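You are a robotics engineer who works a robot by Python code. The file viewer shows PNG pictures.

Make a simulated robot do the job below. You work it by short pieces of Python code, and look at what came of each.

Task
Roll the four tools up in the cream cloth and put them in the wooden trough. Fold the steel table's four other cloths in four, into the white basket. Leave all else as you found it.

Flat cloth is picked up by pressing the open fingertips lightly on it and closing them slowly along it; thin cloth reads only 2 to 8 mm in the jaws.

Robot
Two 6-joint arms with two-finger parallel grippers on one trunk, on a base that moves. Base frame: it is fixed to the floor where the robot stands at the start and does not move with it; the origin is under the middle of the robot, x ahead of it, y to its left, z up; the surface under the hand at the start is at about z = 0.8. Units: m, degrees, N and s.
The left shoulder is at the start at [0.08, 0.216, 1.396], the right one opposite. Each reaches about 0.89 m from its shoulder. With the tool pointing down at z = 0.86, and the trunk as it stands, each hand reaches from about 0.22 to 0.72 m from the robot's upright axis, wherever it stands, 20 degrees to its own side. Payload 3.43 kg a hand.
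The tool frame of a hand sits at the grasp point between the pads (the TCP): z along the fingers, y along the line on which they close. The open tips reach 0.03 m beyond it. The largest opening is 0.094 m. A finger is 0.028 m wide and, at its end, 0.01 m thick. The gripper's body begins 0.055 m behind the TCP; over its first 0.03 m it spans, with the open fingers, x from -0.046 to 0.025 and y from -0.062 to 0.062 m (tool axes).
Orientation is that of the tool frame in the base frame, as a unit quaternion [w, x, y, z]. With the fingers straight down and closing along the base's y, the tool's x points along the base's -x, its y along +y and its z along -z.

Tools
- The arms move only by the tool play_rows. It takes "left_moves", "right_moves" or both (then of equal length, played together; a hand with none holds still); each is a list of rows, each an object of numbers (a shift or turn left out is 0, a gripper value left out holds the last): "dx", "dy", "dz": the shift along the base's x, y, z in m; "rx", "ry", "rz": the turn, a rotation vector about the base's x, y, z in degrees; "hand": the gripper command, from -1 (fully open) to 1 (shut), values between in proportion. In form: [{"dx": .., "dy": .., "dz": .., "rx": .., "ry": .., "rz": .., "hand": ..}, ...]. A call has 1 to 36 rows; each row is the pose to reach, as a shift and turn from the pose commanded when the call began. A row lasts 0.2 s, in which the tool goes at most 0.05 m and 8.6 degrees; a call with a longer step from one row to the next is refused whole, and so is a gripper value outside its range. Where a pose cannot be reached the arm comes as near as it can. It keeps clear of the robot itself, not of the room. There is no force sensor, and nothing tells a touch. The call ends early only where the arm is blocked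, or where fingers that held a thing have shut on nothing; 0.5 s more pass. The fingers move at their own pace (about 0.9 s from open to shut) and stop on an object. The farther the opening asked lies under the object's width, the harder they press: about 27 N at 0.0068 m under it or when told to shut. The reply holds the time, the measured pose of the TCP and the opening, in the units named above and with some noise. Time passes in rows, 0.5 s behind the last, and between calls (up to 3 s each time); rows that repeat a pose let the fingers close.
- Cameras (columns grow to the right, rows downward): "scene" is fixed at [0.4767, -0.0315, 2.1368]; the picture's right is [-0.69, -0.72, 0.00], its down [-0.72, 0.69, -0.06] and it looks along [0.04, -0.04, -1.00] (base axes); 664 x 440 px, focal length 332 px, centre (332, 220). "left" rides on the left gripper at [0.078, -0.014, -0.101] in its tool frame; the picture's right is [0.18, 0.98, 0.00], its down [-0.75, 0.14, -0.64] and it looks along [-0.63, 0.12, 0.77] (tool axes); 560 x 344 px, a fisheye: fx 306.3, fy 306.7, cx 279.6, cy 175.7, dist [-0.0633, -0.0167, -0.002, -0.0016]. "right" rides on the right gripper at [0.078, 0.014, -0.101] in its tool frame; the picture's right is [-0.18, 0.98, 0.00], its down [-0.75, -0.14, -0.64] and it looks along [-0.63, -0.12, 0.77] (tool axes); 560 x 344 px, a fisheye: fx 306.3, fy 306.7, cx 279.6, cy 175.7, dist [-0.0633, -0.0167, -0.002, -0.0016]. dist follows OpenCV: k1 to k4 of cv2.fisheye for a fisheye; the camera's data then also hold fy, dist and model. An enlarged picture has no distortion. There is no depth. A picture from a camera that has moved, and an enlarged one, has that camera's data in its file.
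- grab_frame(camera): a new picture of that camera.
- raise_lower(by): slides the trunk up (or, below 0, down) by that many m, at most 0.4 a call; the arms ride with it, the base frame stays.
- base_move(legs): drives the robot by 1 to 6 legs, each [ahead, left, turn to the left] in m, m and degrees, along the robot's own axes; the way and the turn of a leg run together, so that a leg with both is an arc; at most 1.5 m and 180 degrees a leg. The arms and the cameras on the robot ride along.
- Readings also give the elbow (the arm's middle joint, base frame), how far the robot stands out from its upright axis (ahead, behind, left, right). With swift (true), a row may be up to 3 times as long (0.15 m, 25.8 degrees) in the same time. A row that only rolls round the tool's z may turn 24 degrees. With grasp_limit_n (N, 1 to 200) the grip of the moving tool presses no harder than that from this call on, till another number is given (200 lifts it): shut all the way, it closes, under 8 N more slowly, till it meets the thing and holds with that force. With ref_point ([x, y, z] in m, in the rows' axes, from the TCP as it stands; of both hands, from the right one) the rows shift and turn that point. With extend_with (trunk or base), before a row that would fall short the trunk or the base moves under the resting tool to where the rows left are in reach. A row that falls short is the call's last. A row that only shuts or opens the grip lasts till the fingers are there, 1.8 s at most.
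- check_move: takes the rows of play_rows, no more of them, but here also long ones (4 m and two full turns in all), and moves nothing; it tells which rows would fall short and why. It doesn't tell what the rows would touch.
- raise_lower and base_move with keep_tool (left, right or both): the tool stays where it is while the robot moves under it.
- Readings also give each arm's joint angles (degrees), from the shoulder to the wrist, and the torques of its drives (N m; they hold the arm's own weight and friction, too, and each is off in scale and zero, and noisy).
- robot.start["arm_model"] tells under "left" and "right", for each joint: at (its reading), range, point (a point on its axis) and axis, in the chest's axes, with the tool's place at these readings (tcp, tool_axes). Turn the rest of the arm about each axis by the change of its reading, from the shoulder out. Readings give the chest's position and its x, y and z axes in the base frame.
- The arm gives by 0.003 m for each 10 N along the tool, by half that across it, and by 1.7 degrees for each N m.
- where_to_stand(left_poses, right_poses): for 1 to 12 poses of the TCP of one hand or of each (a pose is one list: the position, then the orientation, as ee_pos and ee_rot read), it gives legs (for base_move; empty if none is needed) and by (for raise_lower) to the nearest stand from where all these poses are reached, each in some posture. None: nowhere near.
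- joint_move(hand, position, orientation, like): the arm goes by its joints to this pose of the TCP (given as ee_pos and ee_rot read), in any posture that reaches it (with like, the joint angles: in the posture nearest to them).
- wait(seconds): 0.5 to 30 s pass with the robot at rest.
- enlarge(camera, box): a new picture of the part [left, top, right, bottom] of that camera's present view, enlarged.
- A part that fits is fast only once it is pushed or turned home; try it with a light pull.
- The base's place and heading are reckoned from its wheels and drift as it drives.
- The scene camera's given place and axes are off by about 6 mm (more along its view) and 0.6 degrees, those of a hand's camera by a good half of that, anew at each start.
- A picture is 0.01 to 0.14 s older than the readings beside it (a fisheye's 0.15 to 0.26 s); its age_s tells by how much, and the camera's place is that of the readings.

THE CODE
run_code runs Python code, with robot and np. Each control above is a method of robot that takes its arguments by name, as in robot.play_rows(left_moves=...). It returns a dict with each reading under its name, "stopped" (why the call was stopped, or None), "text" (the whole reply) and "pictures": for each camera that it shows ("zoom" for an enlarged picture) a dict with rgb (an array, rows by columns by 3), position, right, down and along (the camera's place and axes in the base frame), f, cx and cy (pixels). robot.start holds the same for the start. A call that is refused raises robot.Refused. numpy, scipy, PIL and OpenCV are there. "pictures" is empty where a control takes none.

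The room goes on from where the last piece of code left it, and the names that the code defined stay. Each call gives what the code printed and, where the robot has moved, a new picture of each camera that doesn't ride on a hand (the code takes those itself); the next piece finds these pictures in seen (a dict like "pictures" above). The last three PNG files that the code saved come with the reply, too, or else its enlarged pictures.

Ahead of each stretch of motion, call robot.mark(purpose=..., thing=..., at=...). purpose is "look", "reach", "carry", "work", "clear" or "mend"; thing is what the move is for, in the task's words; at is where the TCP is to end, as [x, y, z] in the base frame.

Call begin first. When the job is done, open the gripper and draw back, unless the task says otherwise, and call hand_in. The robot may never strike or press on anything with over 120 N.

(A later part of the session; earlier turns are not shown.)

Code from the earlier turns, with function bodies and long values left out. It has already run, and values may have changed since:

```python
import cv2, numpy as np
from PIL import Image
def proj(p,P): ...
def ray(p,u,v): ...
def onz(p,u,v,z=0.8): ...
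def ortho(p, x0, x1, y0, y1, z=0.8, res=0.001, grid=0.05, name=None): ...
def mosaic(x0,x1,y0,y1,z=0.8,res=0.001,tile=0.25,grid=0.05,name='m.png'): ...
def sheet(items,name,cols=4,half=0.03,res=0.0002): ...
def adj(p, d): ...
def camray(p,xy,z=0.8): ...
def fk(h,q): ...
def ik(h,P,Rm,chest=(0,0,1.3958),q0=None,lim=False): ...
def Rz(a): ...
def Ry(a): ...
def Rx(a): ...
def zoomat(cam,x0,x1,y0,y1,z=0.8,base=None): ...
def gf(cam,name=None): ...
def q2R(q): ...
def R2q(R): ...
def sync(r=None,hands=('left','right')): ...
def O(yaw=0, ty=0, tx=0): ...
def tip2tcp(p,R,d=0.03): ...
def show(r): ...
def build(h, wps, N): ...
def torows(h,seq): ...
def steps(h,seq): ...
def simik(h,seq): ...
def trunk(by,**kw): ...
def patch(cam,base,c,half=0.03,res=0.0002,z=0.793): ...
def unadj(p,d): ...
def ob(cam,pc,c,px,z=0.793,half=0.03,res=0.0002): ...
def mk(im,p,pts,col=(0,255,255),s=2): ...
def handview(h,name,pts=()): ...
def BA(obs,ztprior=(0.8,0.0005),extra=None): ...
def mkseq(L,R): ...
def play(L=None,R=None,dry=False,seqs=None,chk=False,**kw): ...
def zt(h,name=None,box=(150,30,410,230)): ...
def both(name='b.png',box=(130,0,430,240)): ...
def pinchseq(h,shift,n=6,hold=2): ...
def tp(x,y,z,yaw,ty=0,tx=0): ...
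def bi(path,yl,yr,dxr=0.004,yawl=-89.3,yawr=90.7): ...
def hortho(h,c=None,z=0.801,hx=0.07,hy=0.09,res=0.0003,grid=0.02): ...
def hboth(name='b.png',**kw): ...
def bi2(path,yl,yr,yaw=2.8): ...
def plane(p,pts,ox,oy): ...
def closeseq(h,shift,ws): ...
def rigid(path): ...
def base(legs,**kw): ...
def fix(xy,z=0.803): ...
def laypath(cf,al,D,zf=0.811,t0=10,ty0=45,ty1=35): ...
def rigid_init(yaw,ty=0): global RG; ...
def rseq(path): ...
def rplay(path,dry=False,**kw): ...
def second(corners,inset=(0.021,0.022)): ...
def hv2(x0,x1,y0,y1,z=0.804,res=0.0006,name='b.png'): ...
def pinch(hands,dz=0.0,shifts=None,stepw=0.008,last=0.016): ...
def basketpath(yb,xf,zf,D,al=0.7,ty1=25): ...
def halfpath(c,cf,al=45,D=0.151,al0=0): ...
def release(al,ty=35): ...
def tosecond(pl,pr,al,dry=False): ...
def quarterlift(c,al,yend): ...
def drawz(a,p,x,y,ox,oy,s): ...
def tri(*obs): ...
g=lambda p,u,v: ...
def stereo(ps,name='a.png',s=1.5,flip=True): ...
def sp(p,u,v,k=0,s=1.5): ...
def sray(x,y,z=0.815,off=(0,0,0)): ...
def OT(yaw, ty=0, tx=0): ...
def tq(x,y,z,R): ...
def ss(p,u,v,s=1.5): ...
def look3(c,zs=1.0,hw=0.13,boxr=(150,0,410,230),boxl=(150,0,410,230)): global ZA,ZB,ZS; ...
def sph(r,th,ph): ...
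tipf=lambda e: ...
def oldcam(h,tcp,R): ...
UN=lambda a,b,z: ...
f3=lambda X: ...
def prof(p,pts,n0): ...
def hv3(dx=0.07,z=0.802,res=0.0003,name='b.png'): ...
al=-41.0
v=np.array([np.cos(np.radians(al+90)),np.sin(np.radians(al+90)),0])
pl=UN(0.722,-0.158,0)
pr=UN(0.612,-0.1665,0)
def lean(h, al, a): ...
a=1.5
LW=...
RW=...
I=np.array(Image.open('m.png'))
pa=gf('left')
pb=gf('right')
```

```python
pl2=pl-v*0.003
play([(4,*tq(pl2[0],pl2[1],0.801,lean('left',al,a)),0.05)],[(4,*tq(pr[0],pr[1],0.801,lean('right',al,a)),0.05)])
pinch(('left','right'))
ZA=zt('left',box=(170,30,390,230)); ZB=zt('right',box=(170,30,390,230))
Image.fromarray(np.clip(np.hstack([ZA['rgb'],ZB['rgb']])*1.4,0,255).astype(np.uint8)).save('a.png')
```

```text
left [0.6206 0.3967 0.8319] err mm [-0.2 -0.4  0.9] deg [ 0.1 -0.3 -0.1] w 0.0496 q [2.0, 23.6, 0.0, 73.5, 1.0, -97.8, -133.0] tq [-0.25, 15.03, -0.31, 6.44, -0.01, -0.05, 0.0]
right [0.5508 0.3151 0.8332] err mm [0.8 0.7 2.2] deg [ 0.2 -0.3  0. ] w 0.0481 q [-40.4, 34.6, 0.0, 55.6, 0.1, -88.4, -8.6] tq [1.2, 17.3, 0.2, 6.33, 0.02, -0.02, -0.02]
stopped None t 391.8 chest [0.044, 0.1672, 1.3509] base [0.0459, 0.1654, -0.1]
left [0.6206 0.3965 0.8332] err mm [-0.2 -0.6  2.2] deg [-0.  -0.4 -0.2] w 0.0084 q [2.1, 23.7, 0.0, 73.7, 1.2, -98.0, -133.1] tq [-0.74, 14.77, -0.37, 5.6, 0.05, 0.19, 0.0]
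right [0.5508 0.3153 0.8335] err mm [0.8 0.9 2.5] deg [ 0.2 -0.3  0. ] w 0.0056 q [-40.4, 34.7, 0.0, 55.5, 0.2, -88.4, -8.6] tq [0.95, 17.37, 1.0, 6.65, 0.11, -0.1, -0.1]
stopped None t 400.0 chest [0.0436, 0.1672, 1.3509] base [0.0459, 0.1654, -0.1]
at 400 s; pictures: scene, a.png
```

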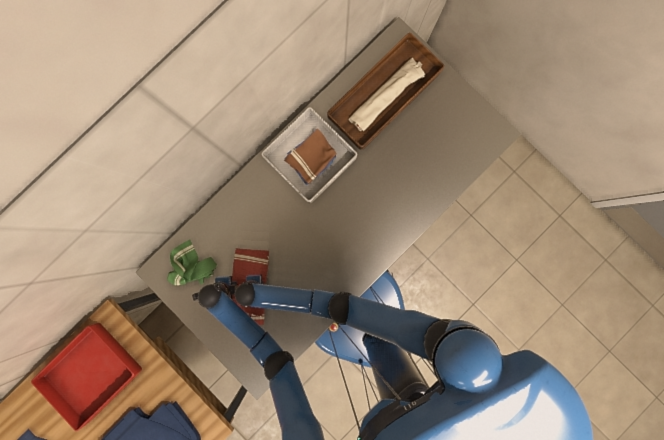

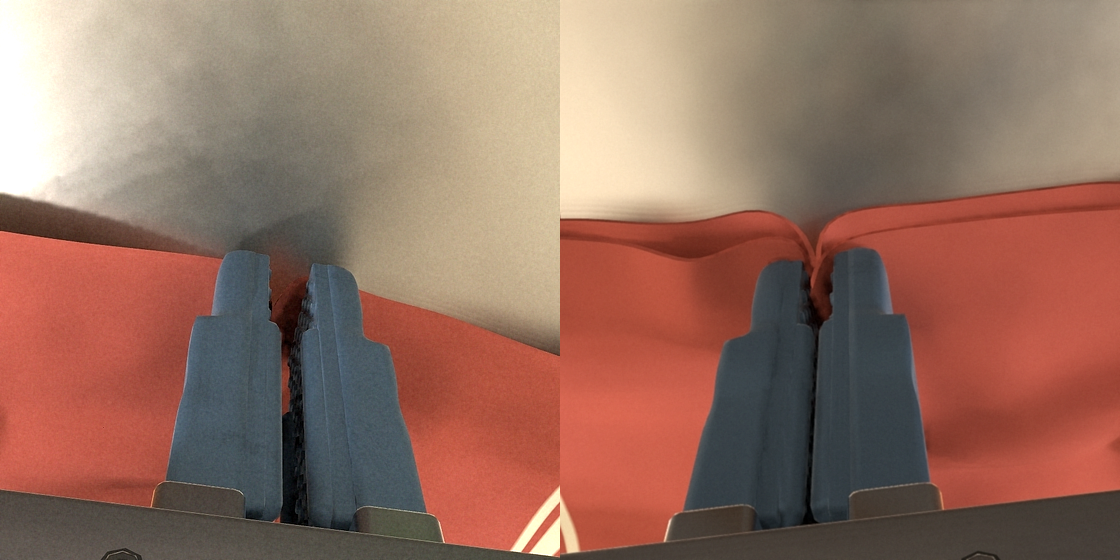

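```python
robot.mark(purpose='work',thing='red cloth: second fold',at=[0.49,0.165,1.0])
c=rigid_init(al,0); print(c)
path=[(4,c+[0,0,0.04],al,8,None),(8,c+[0.002,-0.002,0.09],al+5,22,None),(12,[c[0],c[1]-0.015,0.945],al+16,34,None),(21,[0.53,0.22,0.985],0,43,None)]
rplay(path,dry=True,chk=True)
chk=robot.check_move(**{h+'_moves':torows(h,s) for h,s in rseq(path)[0].items()})['text']
if 'every row' in chk:
    rplay(path)
    ZA=zt('left',box=(60,10,330,230)); ZB=zt('right',box=(230,10,500,230))
    Image.fromarray(np.clip(np.hstack([ZA['rgb'],ZB['rgb']])*1.4,0,255).astype(np.uint8)).save('a.png')
```

```text
[0.5854 0.3558 0.801 ]
left n 21 step 0.024 4.4 ikerr 0.00 qmin [ -23.   -7.    0.   74.  -14. -101. -134.] qmax [ 11.  24.   0. 135.  21. -87. -72.]
right n 21 step 0.022 4.4 ikerr 0.00 qmin [ -51.    2.    0.   56.  -34. -101.  -59.] qmax [-40.  35.   0. 126.  -1. -89.  -6.]
every row is in reach
left [0.5094 0.2745 1.0064] err mm [ 0.1  0.1 -0.3] deg [ 0.3  0.2 -0.1] w 0.0053 q [-22.8, -6.5, 0.0, 135.3, -14.0, -88.0, -72.8] tq [-0.74, 7.33, -0.29, 7.08, -0.3, 0.69, -0.02]
right [0.5105 0.1662 1.0069] err mm [ 0.7  0.6 -0.3] deg [-0.1  0.1  0.3] w 0.004 q [-40.3, 2.1, 0.0, 126.0, -24.8, -91.8, -59.7] tq [1.32, 8.62, 0.63, 8.28, -0.36, 0.78, -0.12]
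stopped None t 404.7 chest [0.0448, 0.1675, 1.3509] base [0.0459, 0.1654, -0.1]
at 405 s; pictures: scene, a.png
```

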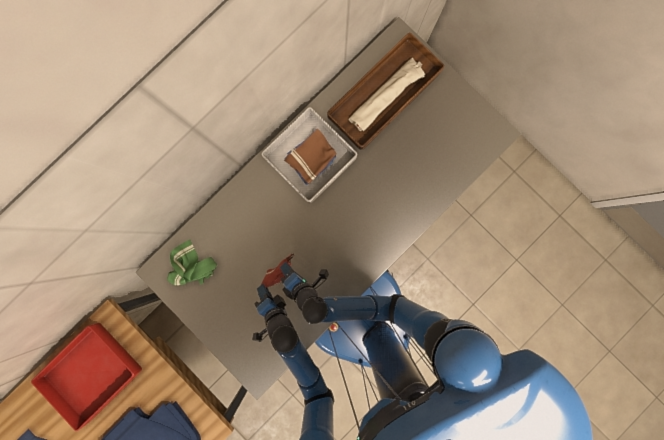

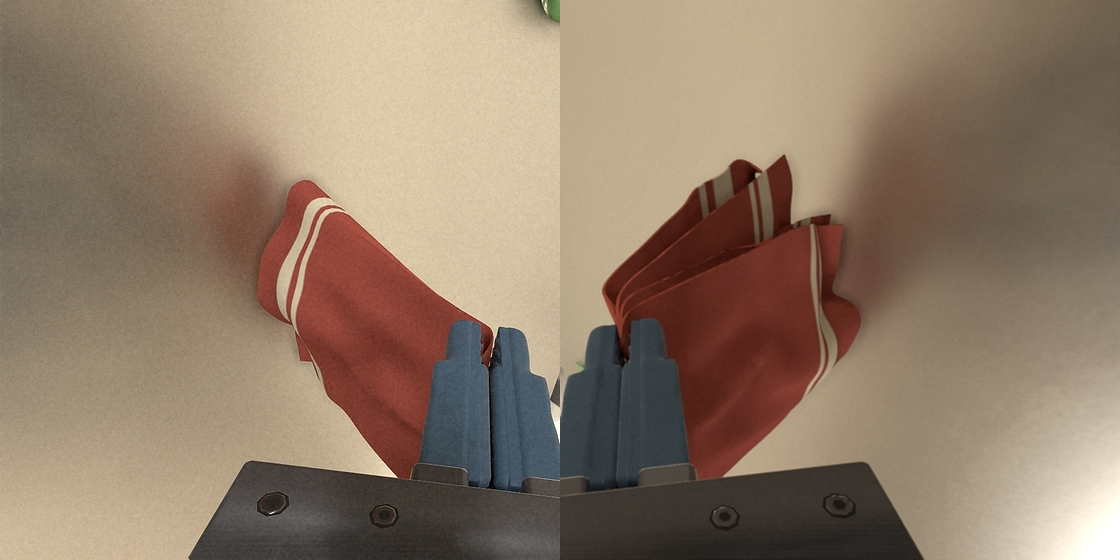

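```python
robot.mark(purpose='carry',thing='folded red cloth to the white basket',at=[0.70,-0.235,0.87])
base([[0.0,-0.365,0]])
im=mosaic(0.45,0.95,-0.36,0.0,z=0.83,res=0.0006,tile=0.25,name='m.png'); I=np.array(Image.open('m.png')); Image.fromarray(np.clip(I*1.4,0,255).astype(np.uint8)).save('m.png')
pa=gf('left'); pb=gf('right'); stereo([pa,pb],'a.png',s=1.5,flip=False)
```

```text
left [ 0.5109 -0.0876  1.0066] err mm [0. 0. 0.] deg [0. 0. 0.] w 0.0053 q [-22.8, -6.7, 0.0, 135.4, -13.9, -87.5, -72.7] tq [-0.72, 6.83, -0.28, 6.92, -0.37, 0.72, 0.01]
right [ 0.5129 -0.1956  1.0069] err mm [0. 0. 0.] deg [0. 0. 0.] w 0.004 q [-40.3, 2.1, 0.0, 126.0, -24.8, -91.8, -59.6] tq [1.18, 9.33, 0.97, 7.82, -0.4, 0.62, -0.23]
stopped None t 408.2 chest [0.0472, -0.1992, 1.3509] base [0.0464, -0.1952, 0.4]
at 408 s; pictures: scene, m.png, a.png
```

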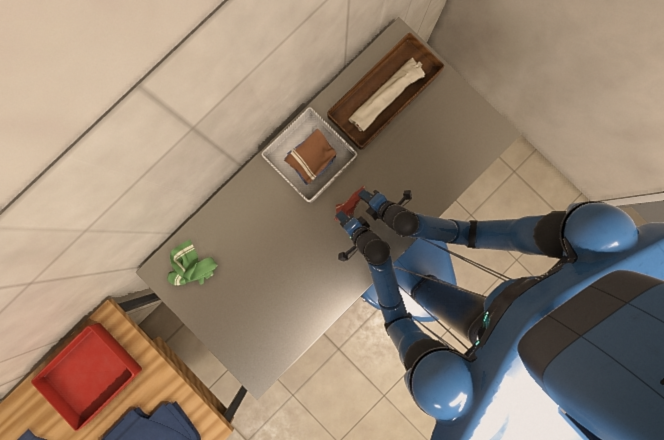

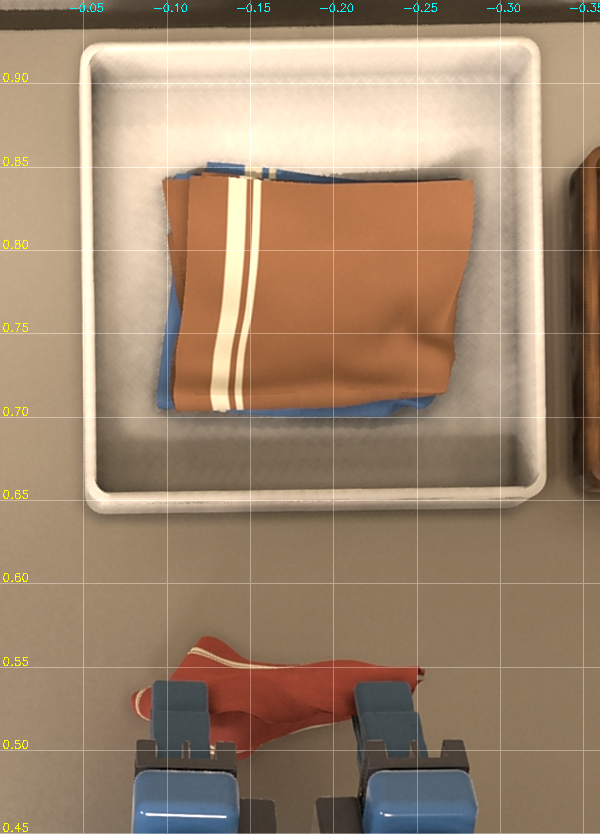

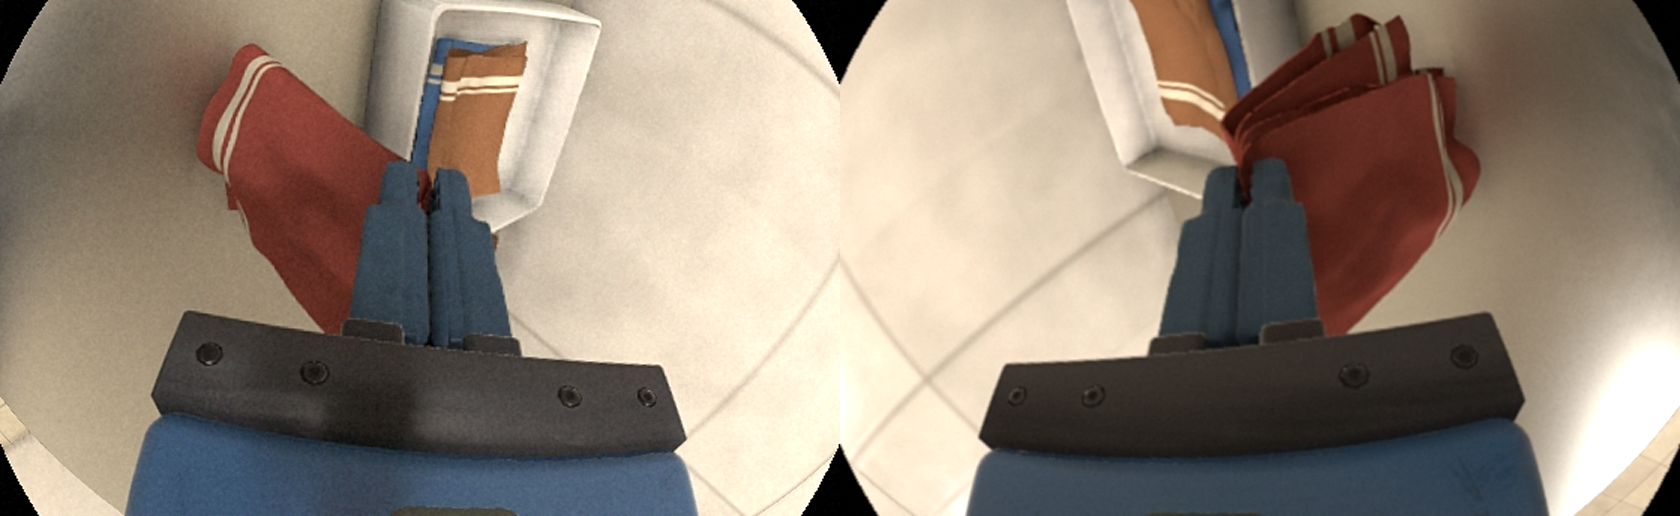

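```python
c=rigid_init(0.5,43); print(c)
path=[(5,[0.575,-0.15,1.025],0.3,45,None),(11,[0.72,-0.17,1.035],0,48,None),(18,[0.858,-0.176,1.005],0,50,None)]
lay=[(3,[0.853,-0.176,0.978],0,50,None),(7,[0.814,-0.176,0.95],0,48,None),(11,[0.773,-0.176,0.915],0,44,None),(15,[0.738,-0.176,0.877],0,41,None),(18,[0.713,-0.176,0.851],0,39,None)]
rplay(path+[(q[0]+18,)+q[1:] for q in lay[:-1]],dry=True,chk=True)
chk=robot.check_move(**{h+'_moves':torows(h,s) for h,s in rseq(path)[0].items()})['text']
if 'every row' in chk:
    rplay(path)
    ZA=zt('left',box=(60,10,330,230)); ZB=zt('right',box=(230,10,500,230))
    Image.fromarray(np.clip(np.hstack([ZA['rgb'],ZB['rgb']])*1.2,0,255).astype(np.uint8)).save('a.png')
    ZS=zoomat('scene',0.75,0.95,-0.3,-0.07,z=0.9); Image.fromarray(np.clip(ZS['rgb']*1.3,0,255).astype(np.uint8)).save('m.png')
```

```text
[ 0.5323 -0.1414  0.9848]
left n 33 step 0.028 1.1 ikerr 0.00 qmin [-23.  -6.   0.  68. -14. -92. -77.] qmax [-14.  39.   0. 135. -10. -56. -73.]
right n 33 step 0.028 1.1 ikerr 0.00 qmin [-40.   3.   0.  65. -25. -94. -72.] qmax [-17.  41.   0. 126. -14. -55. -60.]
every row is in reach
left [ 0.8347 -0.1213  1.0242] err mm [0.2 0.7 0.1] deg [-0.1 -0.   0.2] w 0.0053 q [-14.2, 38.7, 0.0, 69.6, -10.6, -59.2, -75.8] tq [-0.98, 21.27, -0.29, 8.2, -0.23, 0.8, -0.04]
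right [ 0.8356 -0.2294  1.0244] err mm [ 0.1  0.6 -0.1] deg [-0.1  0.1  0. ] w 0.004 q [-17.4, 40.5, 0.0, 66.5, -14.2, -59.1, -71.2] tq [1.23, 21.3, 0.95, 10.11, -0.4, 0.75, -0.15]
stopped None t 412.3 chest [0.0472, -0.198, 1.3509] base [0.0463, -0.1951, 0.4]
at 413 s; pictures: scene, a.png, m.png
```

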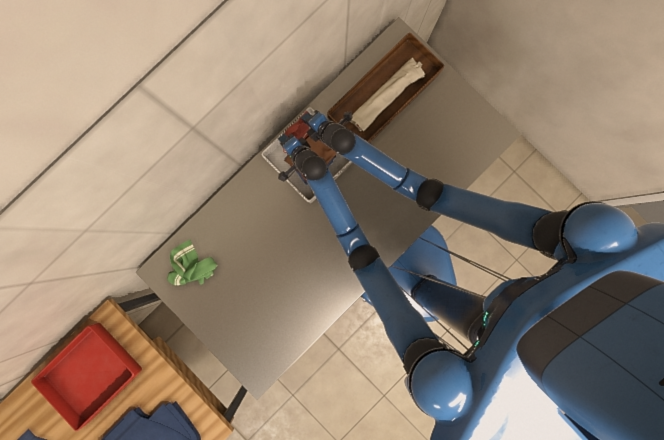

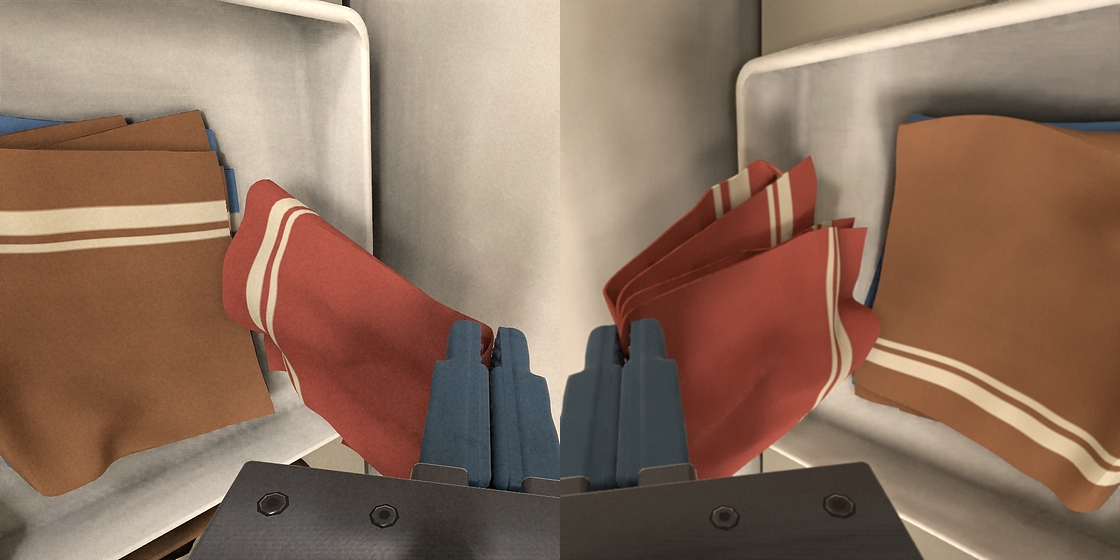

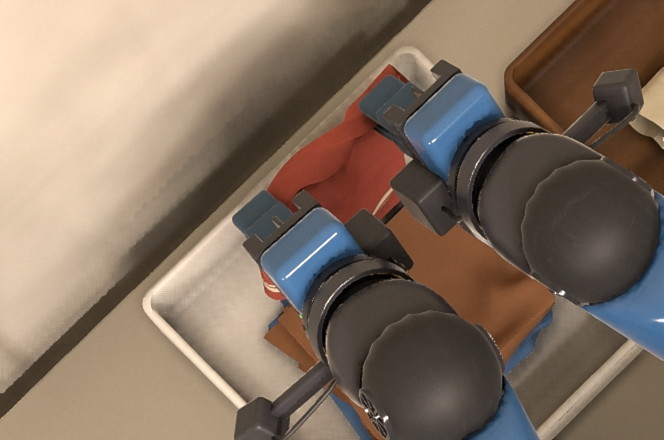

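```python
for nm,o in [('near R corner',((ZA,268,370),(ZB,307,228))),('bulge',((ZA,240,315),(ZB,319,322))),('left end',((ZA,262,180),ss(ZS,275,299,1))),('brown far R',((ZA,274,413),(ZB,338,124))),('brown far L',((ZA,218,151),(ZB,295,396)))]:
    print(nm,tri(*o))
for a_,b_ in [(224,285),(232,240),(250,330)]:
    print(onz(ZA,a_,b_,0.855))
for a_,b_ in [(319,322),(295,300),(307,228),(250,157),(293,218)]:
    print(onz(ZB,a_,b_,0.855))
```

```text
near R corner (array([ 0.8478, -0.2202,  0.8464]), [0.002, 0.002])
bulge (array([ 0.8322, -0.1713,  0.8524]), [0.0014, 0.0014])
left end (array([ 0.8586, -0.1086,  0.8434]), [0.0052, 0.0052])
brown far R (array([ 0.8475, -0.2649,  0.8391]), [0.0004, 0.0004])
brown far L (array([ 0.8457, -0.0947,  0.8318]), [0.0028, 0.0028])
[ 0.8281 -0.1509  0.855 ]
[ 0.8369 -0.1286  0.855 ]
[ 0.8362 -0.181   0.855 ]
[ 0.8297 -0.1733  0.855 ]
[ 0.8453 -0.1829  0.855 ]
[ 0.8461 -0.2233  0.855 ]
[ 0.8819 -0.2549  0.855 ]
[ 0.8542 -0.2274  0.855 ]
at 413 s; pictures: none, as the robot has not moved
```

```python
Y=-0.177
lay=[(3,[0.848,Y,0.992],0,50,None),(7,[0.815,Y,0.971],0,48,None),(11,[0.775,Y,0.938],0,45,None),(15,[0.738,Y,0.896],0,42,None),(18,[0.713,Y,0.865],0,40,None),(20,[0.705,Y,0.853],0,40,None)]
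rplay(lay,dry=True,chk=True); rplay(lay)
ZA=zt('left',box=(200,10,470,230)); ZB=zt('right',box=(90,10,360,230))
Image.fromarray(np.clip(np.hstack([ZA['rgb'],ZB['rgb']])*1.2,0,255).astype(np.uint8)).save('a.png')
im=mosaic(0.62,0.95,-0.34,-0.03,z=0.84,res=0.0005,tile=0.18,name='m.png'); I=np.array(Image.open('m.png')); Image.fromarray(np.clip(I*1.4,0,255).astype(np.uint8)).save('m.png')
```

```text
left n 20 step 0.014 0.8 ikerr 0.00 qmin [-18.  15.   0.  70. -11. -65. -76.] qmax [-14.  38.   0.  86. -11. -59. -71.]
right n 20 step 0.014 0.8 ikerr 0.00 qmin [-22.  17.   0.  67. -14. -65. -71.] qmax [-17.  40.   0.  83. -14. -59. -66.]
every row is in reach
left [ 0.6855 -0.122   0.8755] err mm [ 0.3  1.  -0.4] deg [ 0.  -0.3  0. ] w 0.0053 q [-18.1, 15.0, 0.0, 85.5, -11.2, -61.7, -71.3] tq [-0.25, 15.65, -0.37, 7.99, -0.26, 0.65, -0.1]
right [ 0.6862 -0.2296  0.876 ] err mm [-0.1  1.4 -0.1] deg [-0.  -0.   0.1] w 0.004 q [-22.1, 17.1, 0.0, 82.8, -14.4, -62.5, -65.9] tq [1.48, 15.62, 0.85, 8.51, -0.24, 0.49, -0.11]
stopped None t 418.1 chest [0.0473, -0.1979, 1.3509] base [0.0463, -0.1951, 0.4]
at 418 s; pictures: scene, a.png, m.png
```

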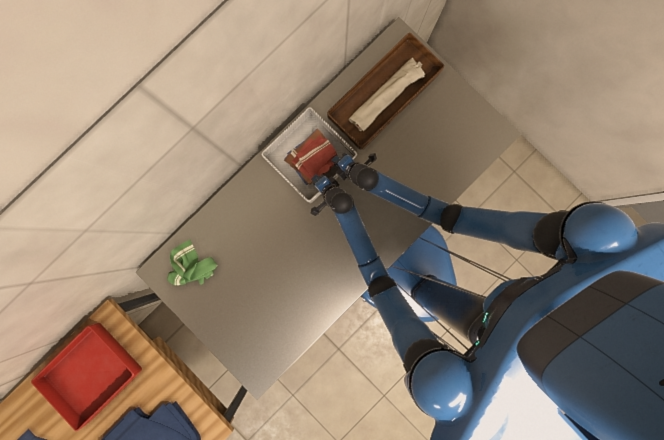

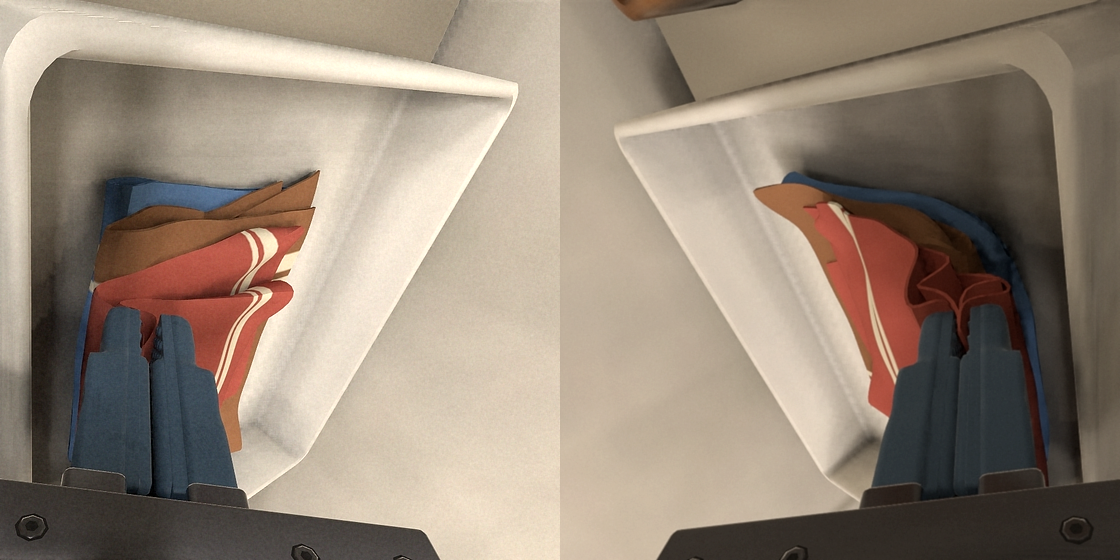

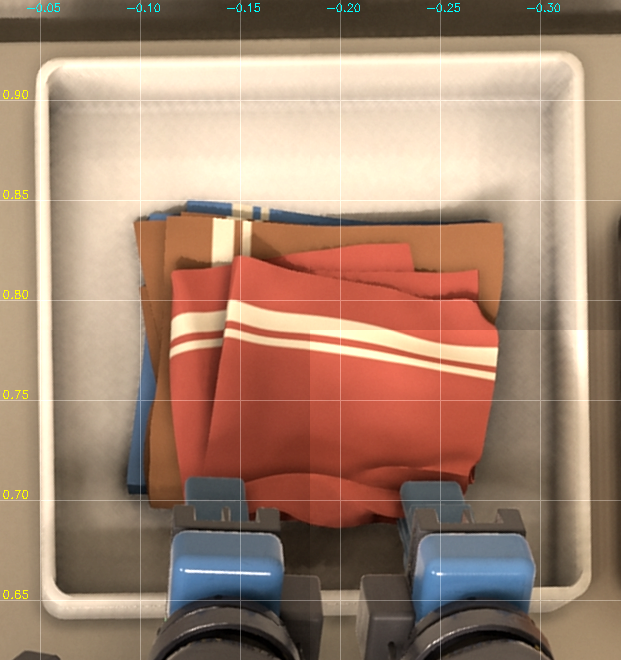

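```python
robot.mark(purpose='mend',thing='red cloth: buckled while laying',at=[0.855,-0.23,1.02])
up=[(4,[0.728,Y,0.91],0,43,None,0.002),(9,[0.785,Y,0.985],0,48,None,0.004),(12,[0.835,Y+0.002,1.012],0,51,None,0.005),(16,[0.878,Y+0.004,1.006],0,52,None,0.005)]
rplay(up,dry=True,chk=True)
chk=robot.check_move(**{h+'_moves':torows(h,s) for h,s in rseq(up)[0].items()})['text']
if 'every row' in chk:
    rplay(up)
    ZA=zt('left',box=(60,10,330,230)); ZB=zt('right',box=(230,10,500,230))
    Image.fromarray(np.clip(np.hstack([ZA['rgb'],ZB['rgb']])*1.2,0,255).astype(np.uint8)).save('a.png')
    ZS=zoomat('scene',0.75,0.95,-0.3,-0.07,z=0.9); Image.fromarray(np.clip(ZS['rgb']*1.3,0,255).astype(np.uint8)).save('m.png')
```

```text
left n 16 step 0.020 1.1 ikerr 0.00 qmin [-18.  15.   0.  64. -11. -68. -76.] qmax [-13.  41.   0.  90. -11. -54. -72.]
right n 16 step 0.020 1.1 ikerr 0.00 qmin [-22.  17.   0.  61. -15. -68. -72.] qmax [-17.  43.   0.  88. -14. -54. -66.]
every row is in reach
left [ 0.8537 -0.1157  1.0239] err mm [-0.2  0.8 -0.3] deg [-0.1  0.  -0.1] w 0.0053 q [-13.3, 40.9, 0.0, 64.5, -10.6, -54.4, -76.0] tq [0.91, 21.99, -0.42, 8.24, -0.58, 0.77, -0.03]
right [ 0.8547 -0.2281  1.0253] err mm [-0.2  1.4  0.6] deg [-0.2  0.2  0.2] w 0.0039 q [-17.0, 43.2, 0.0, 60.8, -15.0, -54.2, -70.6] tq [3.67, 22.03, 1.71, 8.6, -0.72, 0.71, -0.18]
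stopped None t 421.8 chest [0.0474, -0.1978, 1.3509] base [0.0463, -0.1951, 0.4]
at 423 s; pictures: scene, a.png, m.png
```

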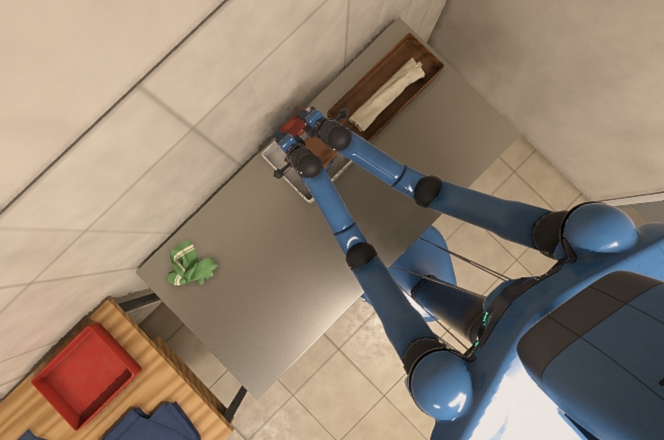

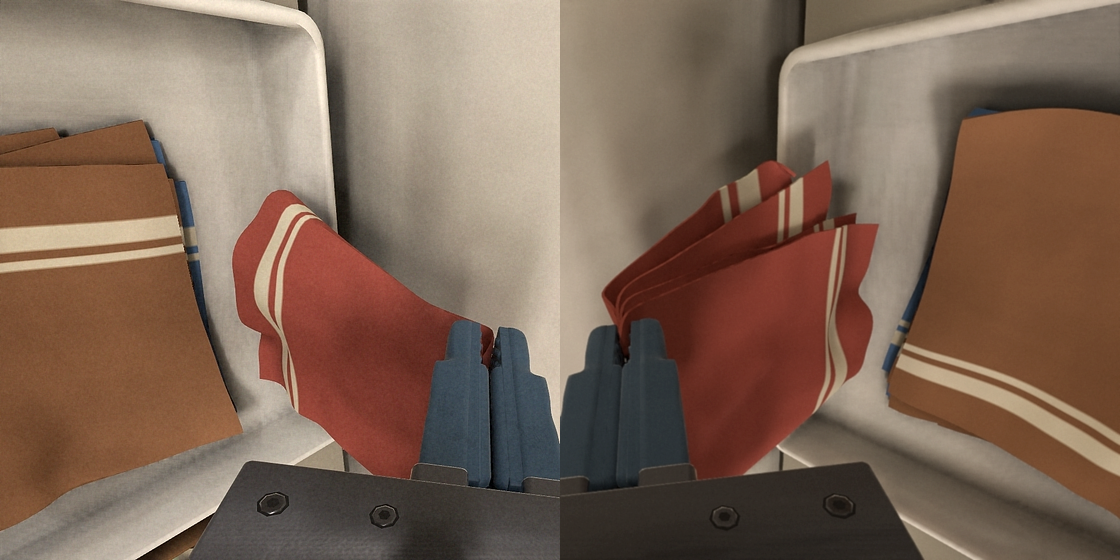

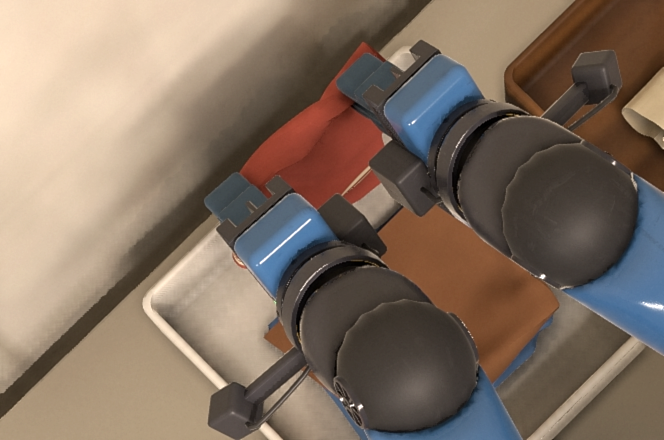

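```python
robot.mark(purpose='carry',thing='folded red cloth onto the stack in the basket',at=[0.685,-0.23,0.873])
Y=-0.173
lay=[(3,[0.868,Y,0.988],0,52,None,0.003),(6,[0.835,Y,0.983],0,52,None),(10,[0.795,Y,0.969],0,52,None),(14,[0.76,Y,0.945],0,51,None)]
rplay(lay)
ZA=zt('left',box=(130,10,400,230)); ZB=zt('right',box=(160,10,430,230))
Image.fromarray(np.clip(np.hstack([ZA['rgb'],ZB['rgb']])*1.2,0,255).astype(np.uint8)).save('a.png')
im=mosaic(0.62,0.95,-0.34,-0.03,z=0.84,res=0.0005,tile=0.18,name='m.png'); I=np.array(Image.open('m.png')); Image.fromarray(np.clip(I*1.4,0,255).astype(np.uint8)).save('m.png')
```

```text
left [ 0.7358 -0.1168  0.963 ] err mm [-0.4  0.7 -0.7] deg [-0.2 -0.2  0.1] w 0.0053 q [-16.6, 19.7, 0.0, 89.5, -12.9, -59.4, -73.3] tq [-0.28, 17.36, -0.25, 7.98, -0.27, 0.8, -0.1]
right [ 0.7367 -0.2274  0.9644] err mm [-0.5  1.1  0.3] deg [-0.1  0.1  0.1] w 0.0039 q [-21.3, 22.1, 0.0, 86.4, -17.6, -60.5, -67.4] tq [1.15, 16.22, 0.48, 8.78, -0.24, 0.74, -0.23]
stopped None t 426.3 chest [0.0473, -0.1978, 1.3509] base [0.0463, -0.1951, 0.4]
at 427 s; pictures: scene, a.png, m.png
```

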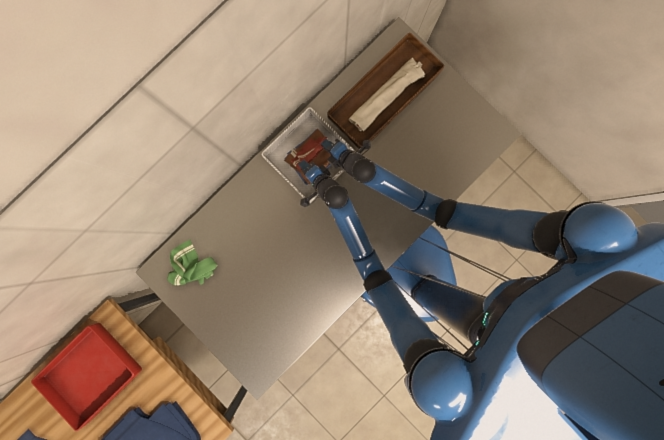

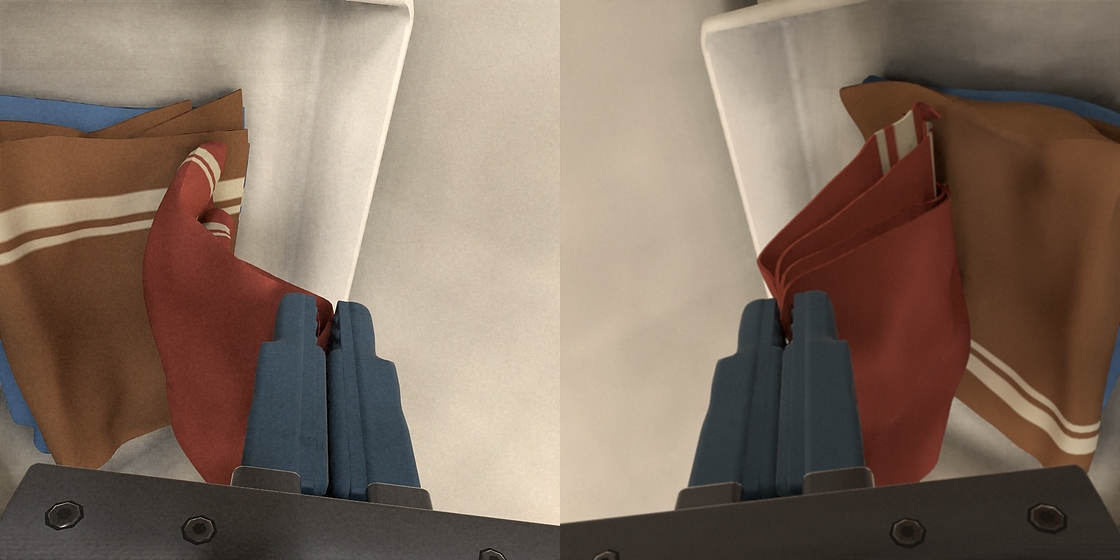

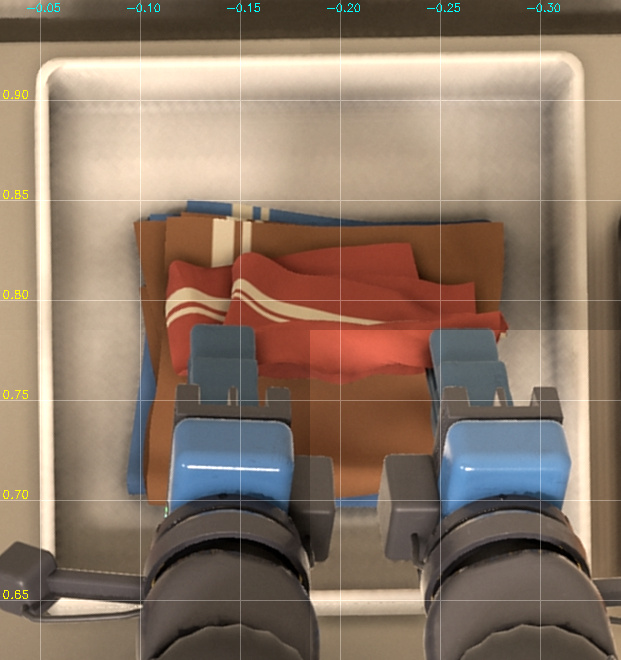

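```python
ZS=zoomat('scene',0.77,0.87,-0.29,-0.09,z=0.83); Image.fromarray(np.clip(ZS['rgb']*1.4,0,255).astype(np.uint8)).resize((996,660),Image.BICUBIC).save('m.png')
ZA=zt('left',box=(180,40,290,150)); ZB=zt('right',box=(290,30,400,140))
Image.fromarray(np.clip(np.hstack([ZA['rgb'],ZB['rgb']])*1.5,0,255).astype(np.uint8)).save('a.png')
```

```text
at 427 s; pictures: m.png, a.png
```

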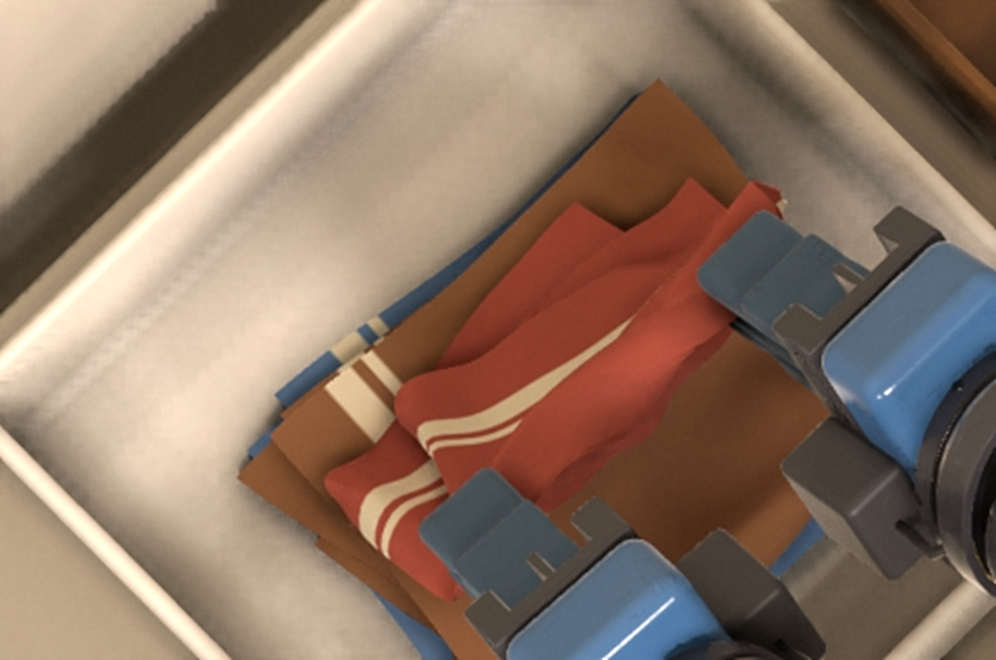

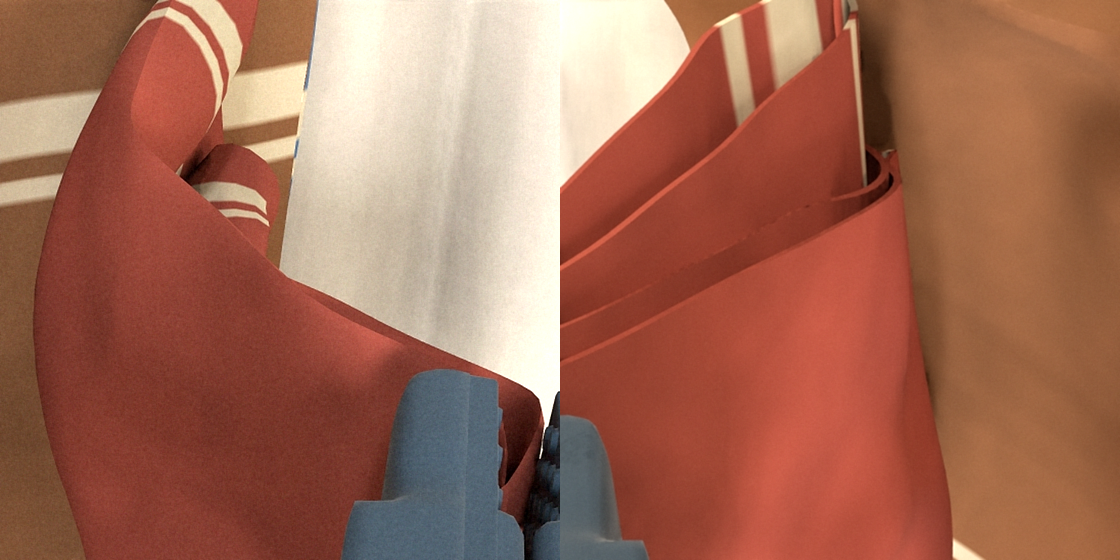

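```python
robot.mark(purpose='mend',thing='red cloth: hem dragged too near',at=[0.845,-0.23,1.02])
up=[(4,[0.79,Y,0.985],0,51,None),(8,[0.835,Y,1.008],0,51,None),(12,[0.868,Y,1.003],0,51,None)]
rplay(up)
ZA=zt('left',box=(60,10,330,230)); ZB=zt('right',box=(230,10,500,230))
Image.fromarray(np.clip(np.hstack([ZA['rgb'],ZB['rgb']])*1.2,0,255).astype(np.uint8)).save('a.png')
```

```text
left [ 0.8442 -0.1166  1.0215] err mm [-0.   0.9 -0.2] deg [-0.1 -0.2  0.1] w 0.0053 q [-13.6, 39.5, 0.0, 67.1, -10.5, -56.3, -76.0] tq [-0.16, 21.93, -0.03, 7.81, -0.35, 0.89, -0.06]
right [ 0.8449 -0.228   1.0217] err mm [-0.3  0.5 -0.4] deg [-0.1  0.1  0.1] w 0.0039 q [-17.3, 41.7, 0.0, 63.4, -14.7, -56.2, -70.7] tq [1.67, 22.06, 1.13, 9.23, -0.3, 0.81, -0.18]
stopped None t 430.0 chest [0.0475, -0.1979, 1.3509] base [0.0463, -0.1951, 0.4]
at 431 s; pictures: scene, a.png
```

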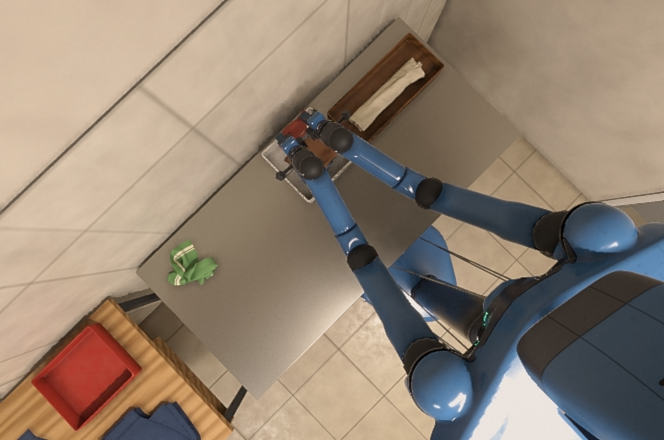

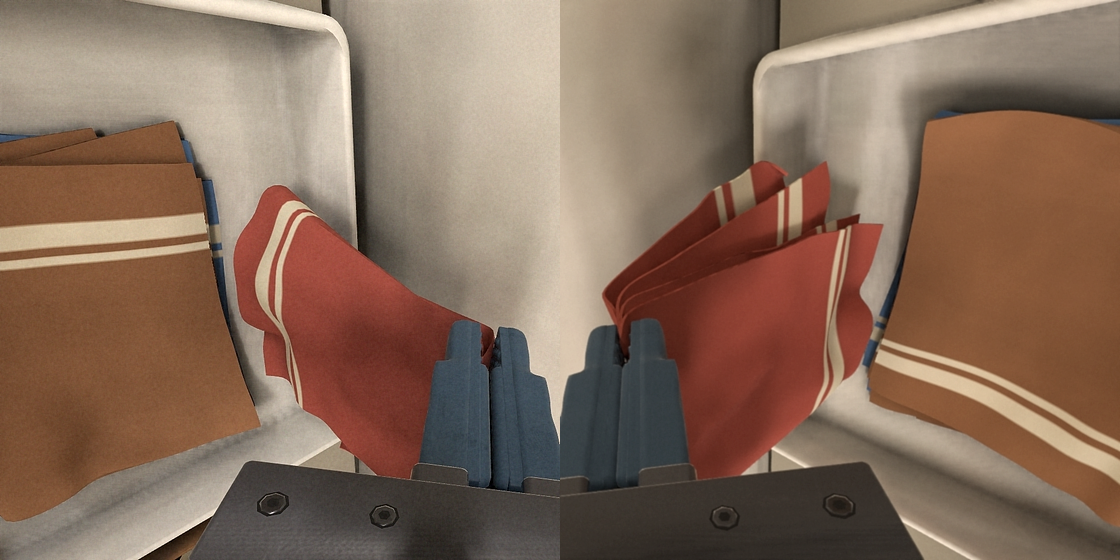

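```python
robot.mark(purpose='carry',thing='folded red cloth onto the stack in the basket',at=[0.685,-0.23,0.872])
lay=[(3,[0.860,Y,0.986],0,51,None),(6,[0.828,Y,0.966],0,51,None),(9,[0.798,Y,0.942],0,50,None),(13,[0.763,Y,0.908],0,49,None),(17,[0.727,Y,0.874],0,48,None),(20,[0.706,Y,0.852],0,47,None)]
rplay(lay)
ZA=zt('left',box=(200,10,470,230)); ZB=zt('right',box=(90,10,360,230))
Image.fromarray(np.clip(np.hstack([ZA['rgb'],ZB['rgb']])*1.2,0,255).astype(np.uint8)).save('a.png')
im=mosaic(0.62,0.95,-0.34,-0.03,z=0.84,res=0.0005,tile=0.18,name='m.png'); I=np.array(Image.open('m.png')); Image.fromarray(np.clip(I*1.4,0,255).astype(np.uint8)).save('m.png')
```

```text
left [ 0.6838 -0.1168  0.8722] err mm [ 0.2  0.7 -0.1] deg [-0.1 -0.3 -0.1] w 0.0053 q [-18.2, 11.5, 0.0, 86.6, -14.3, -52.7, -69.5] tq [-0.22, 14.04, -0.12, 7.83, -0.4, 0.87, 0.01]
right [ 0.6836 -0.2281  0.8725] err mm [-1.   0.4 -0.2] deg [-0.1  0.2  0.1] w 0.004 q [-23.3, 14.0, 0.0, 83.6, -19.2, -54.6, -62.2] tq [1.14, 14.83, 0.54, 8.84, -0.39, 0.6, -0.15]
stopped None t 435.2 chest [0.0473, -0.1979, 1.3509] base [0.0463, -0.1951, 0.4]
at 435 s; pictures: scene, a.png, m.png
```

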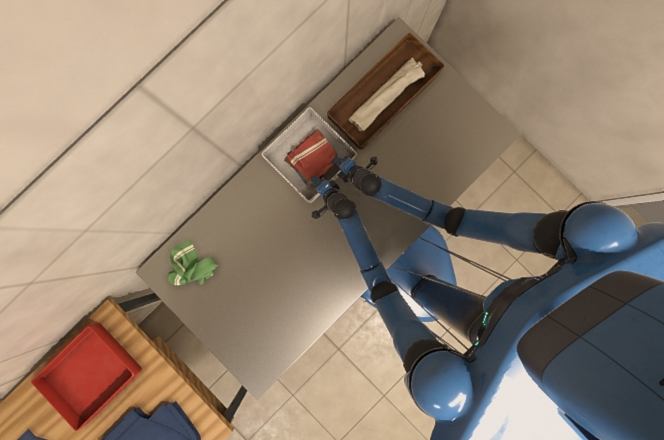

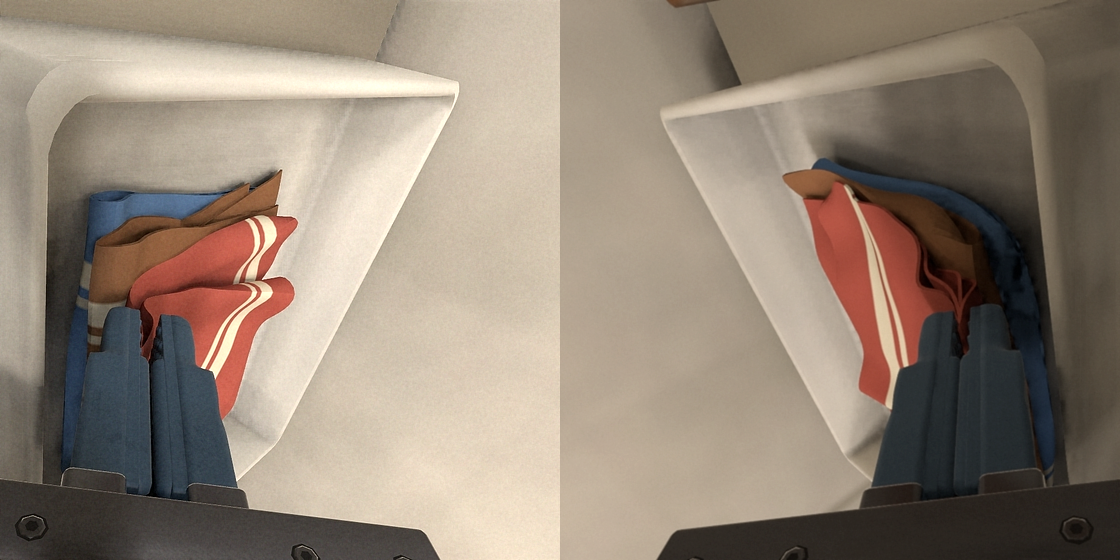

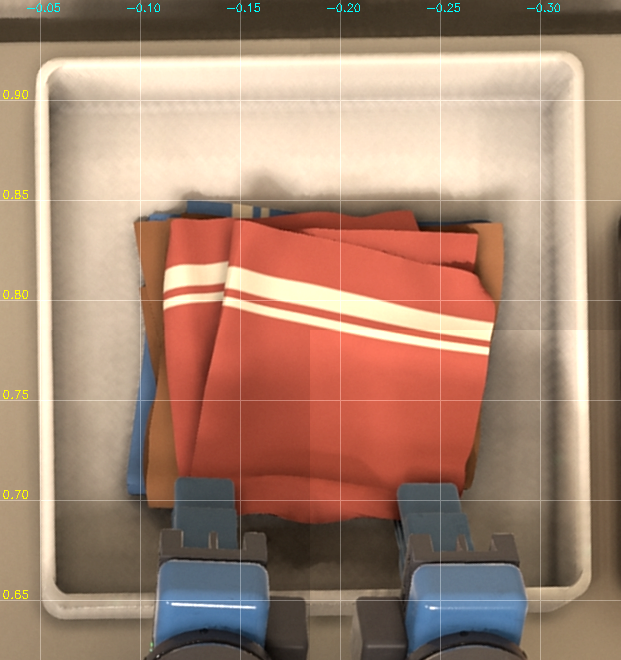

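```python
robot.mark(purpose='clear',thing='red cloth in the basket',at=[0.61,-0.23,0.96])
rel=[(3,[0.698,Y,0.857],0,39,None),(4,[0.698,Y,0.858],0,38,0.015),(6,[0.698,Y,0.859],0,38,0.017),(9,[0.682,Y,0.882],0,38,0.018),(14,[0.635,Y,0.935],0,36,0.03,0.02)]
rplay(rel,dry=True,chk=True); rplay(rel)
ZA=zt('left',box=(200,0,470,230)); ZB=zt('right',box=(90,0,360,230))
Image.fromarray(np.clip(np.hstack([ZA['rgb'],ZB['rgb']])*1.2,0,255).astype(np.uint8)).save('a.png')
im=mosaic(0.62,0.95,-0.34,-0.03,z=0.84,res=0.0005,tile=0.18,name='m.png'); I=np.array(Image.open('m.png')); Image.fromarray(np.clip(I*1.4,0,255).astype(np.uint8)).save('m.png')
```

```text
left n 14 step 0.019 3.6 ikerr 0.00 qmin [-19.  10.   0.  87. -13. -85. -75.] qmax [-18.  15.   0. 110.  -9. -56. -70.]
right n 14 step 0.019 3.6 ikerr 0.00 qmin [-24.  12.   0.  84. -18. -85. -69.] qmax [-22.  17.   0. 107. -13. -57. -63.]
every row is in reach
left [ 0.6167 -0.1084  0.9588] err mm [-0.1  0.6 -0.4] deg [-0.3 -0.1  0.1] w 0.0303 q [-18.7, 9.4, 0.0, 110.3, -9.2, -84.5, -74.3] tq [-0.47, 13.29, -0.4, 7.07, -0.17, 0.72, -0.04]
right [ 0.6171 -0.2368  0.9592] err mm [-0.8  0.2 -0.2] deg [ 0.1 -0.1  0.2] w 0.0309 q [-24.3, 11.6, 0.0, 107.4, -12.7, -85.1, -68.9] tq [1.12, 13.19, 0.76, 7.6, -0.29, 0.62, -0.03]
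stopped None t 438.9 chest [0.0473, -0.1979, 1.3509] base [0.0463, -0.1951, 0.4]
at 439 s; pictures: scene, a.png, m.png
```

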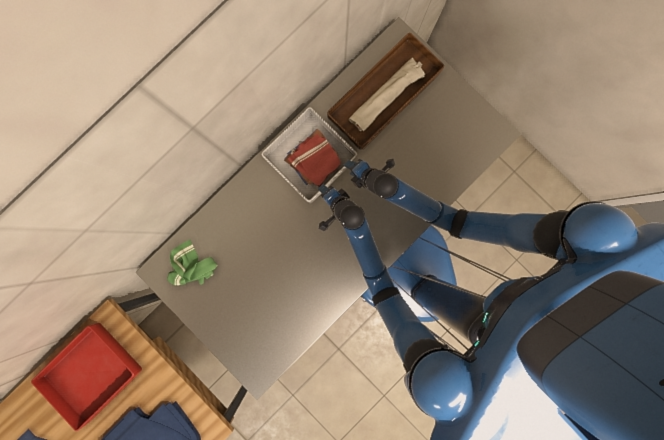

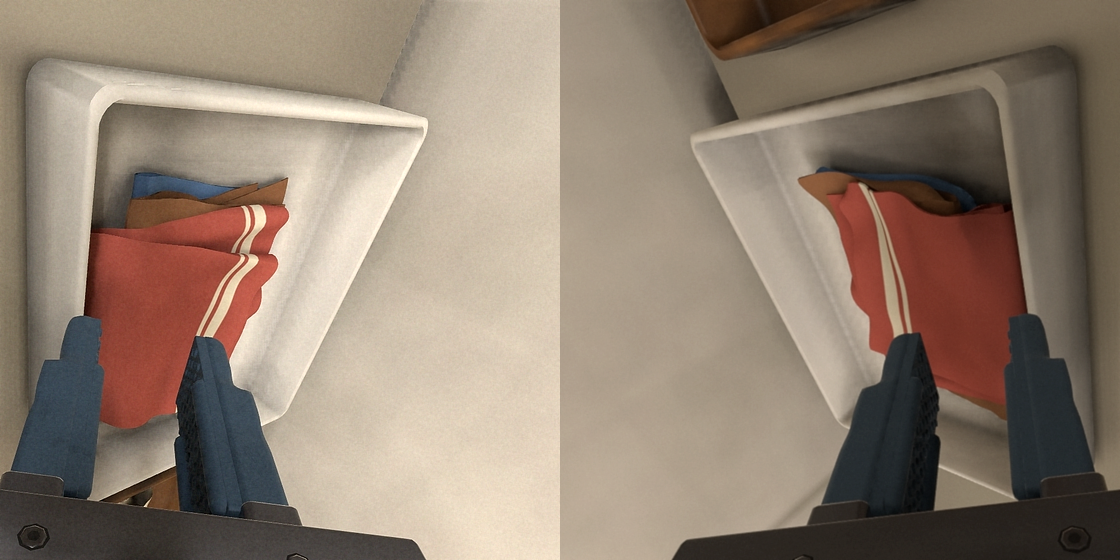

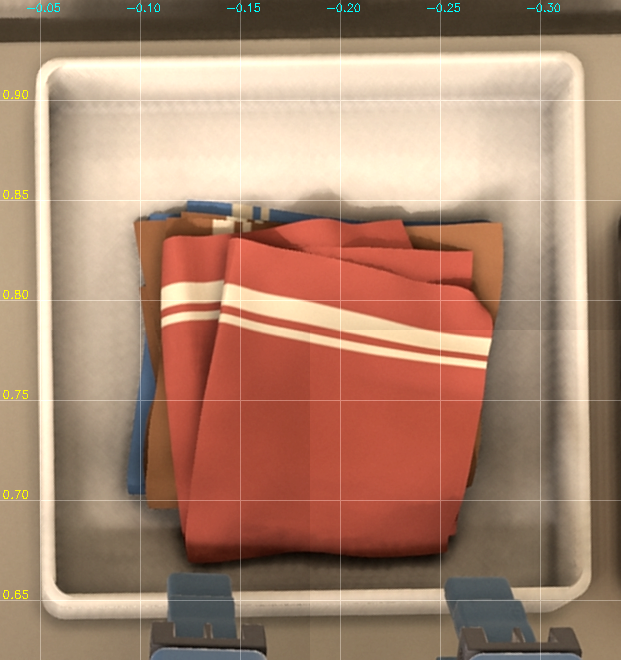

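```python
ZA=zt('left',box=(290,45,370,175)); ZB=zt('right',box=(190,45,290,175))
Image.fromarray(np.clip(np.hstack([ZA['rgb'],ZB['rgb']])*1.25,0,255).astype(np.uint8)).save('a.png')
ZS=zoomat('scene',0.76,0.86,-0.29,-0.10,z=0.83); Image.fromarray(np.clip(ZS['rgb']*1.4,0,255).astype(np.uint8)).resize((996,660),Image.BICUBIC).save('m.png')
```

```text
at 439 s; pictures: a.png, m.png
```

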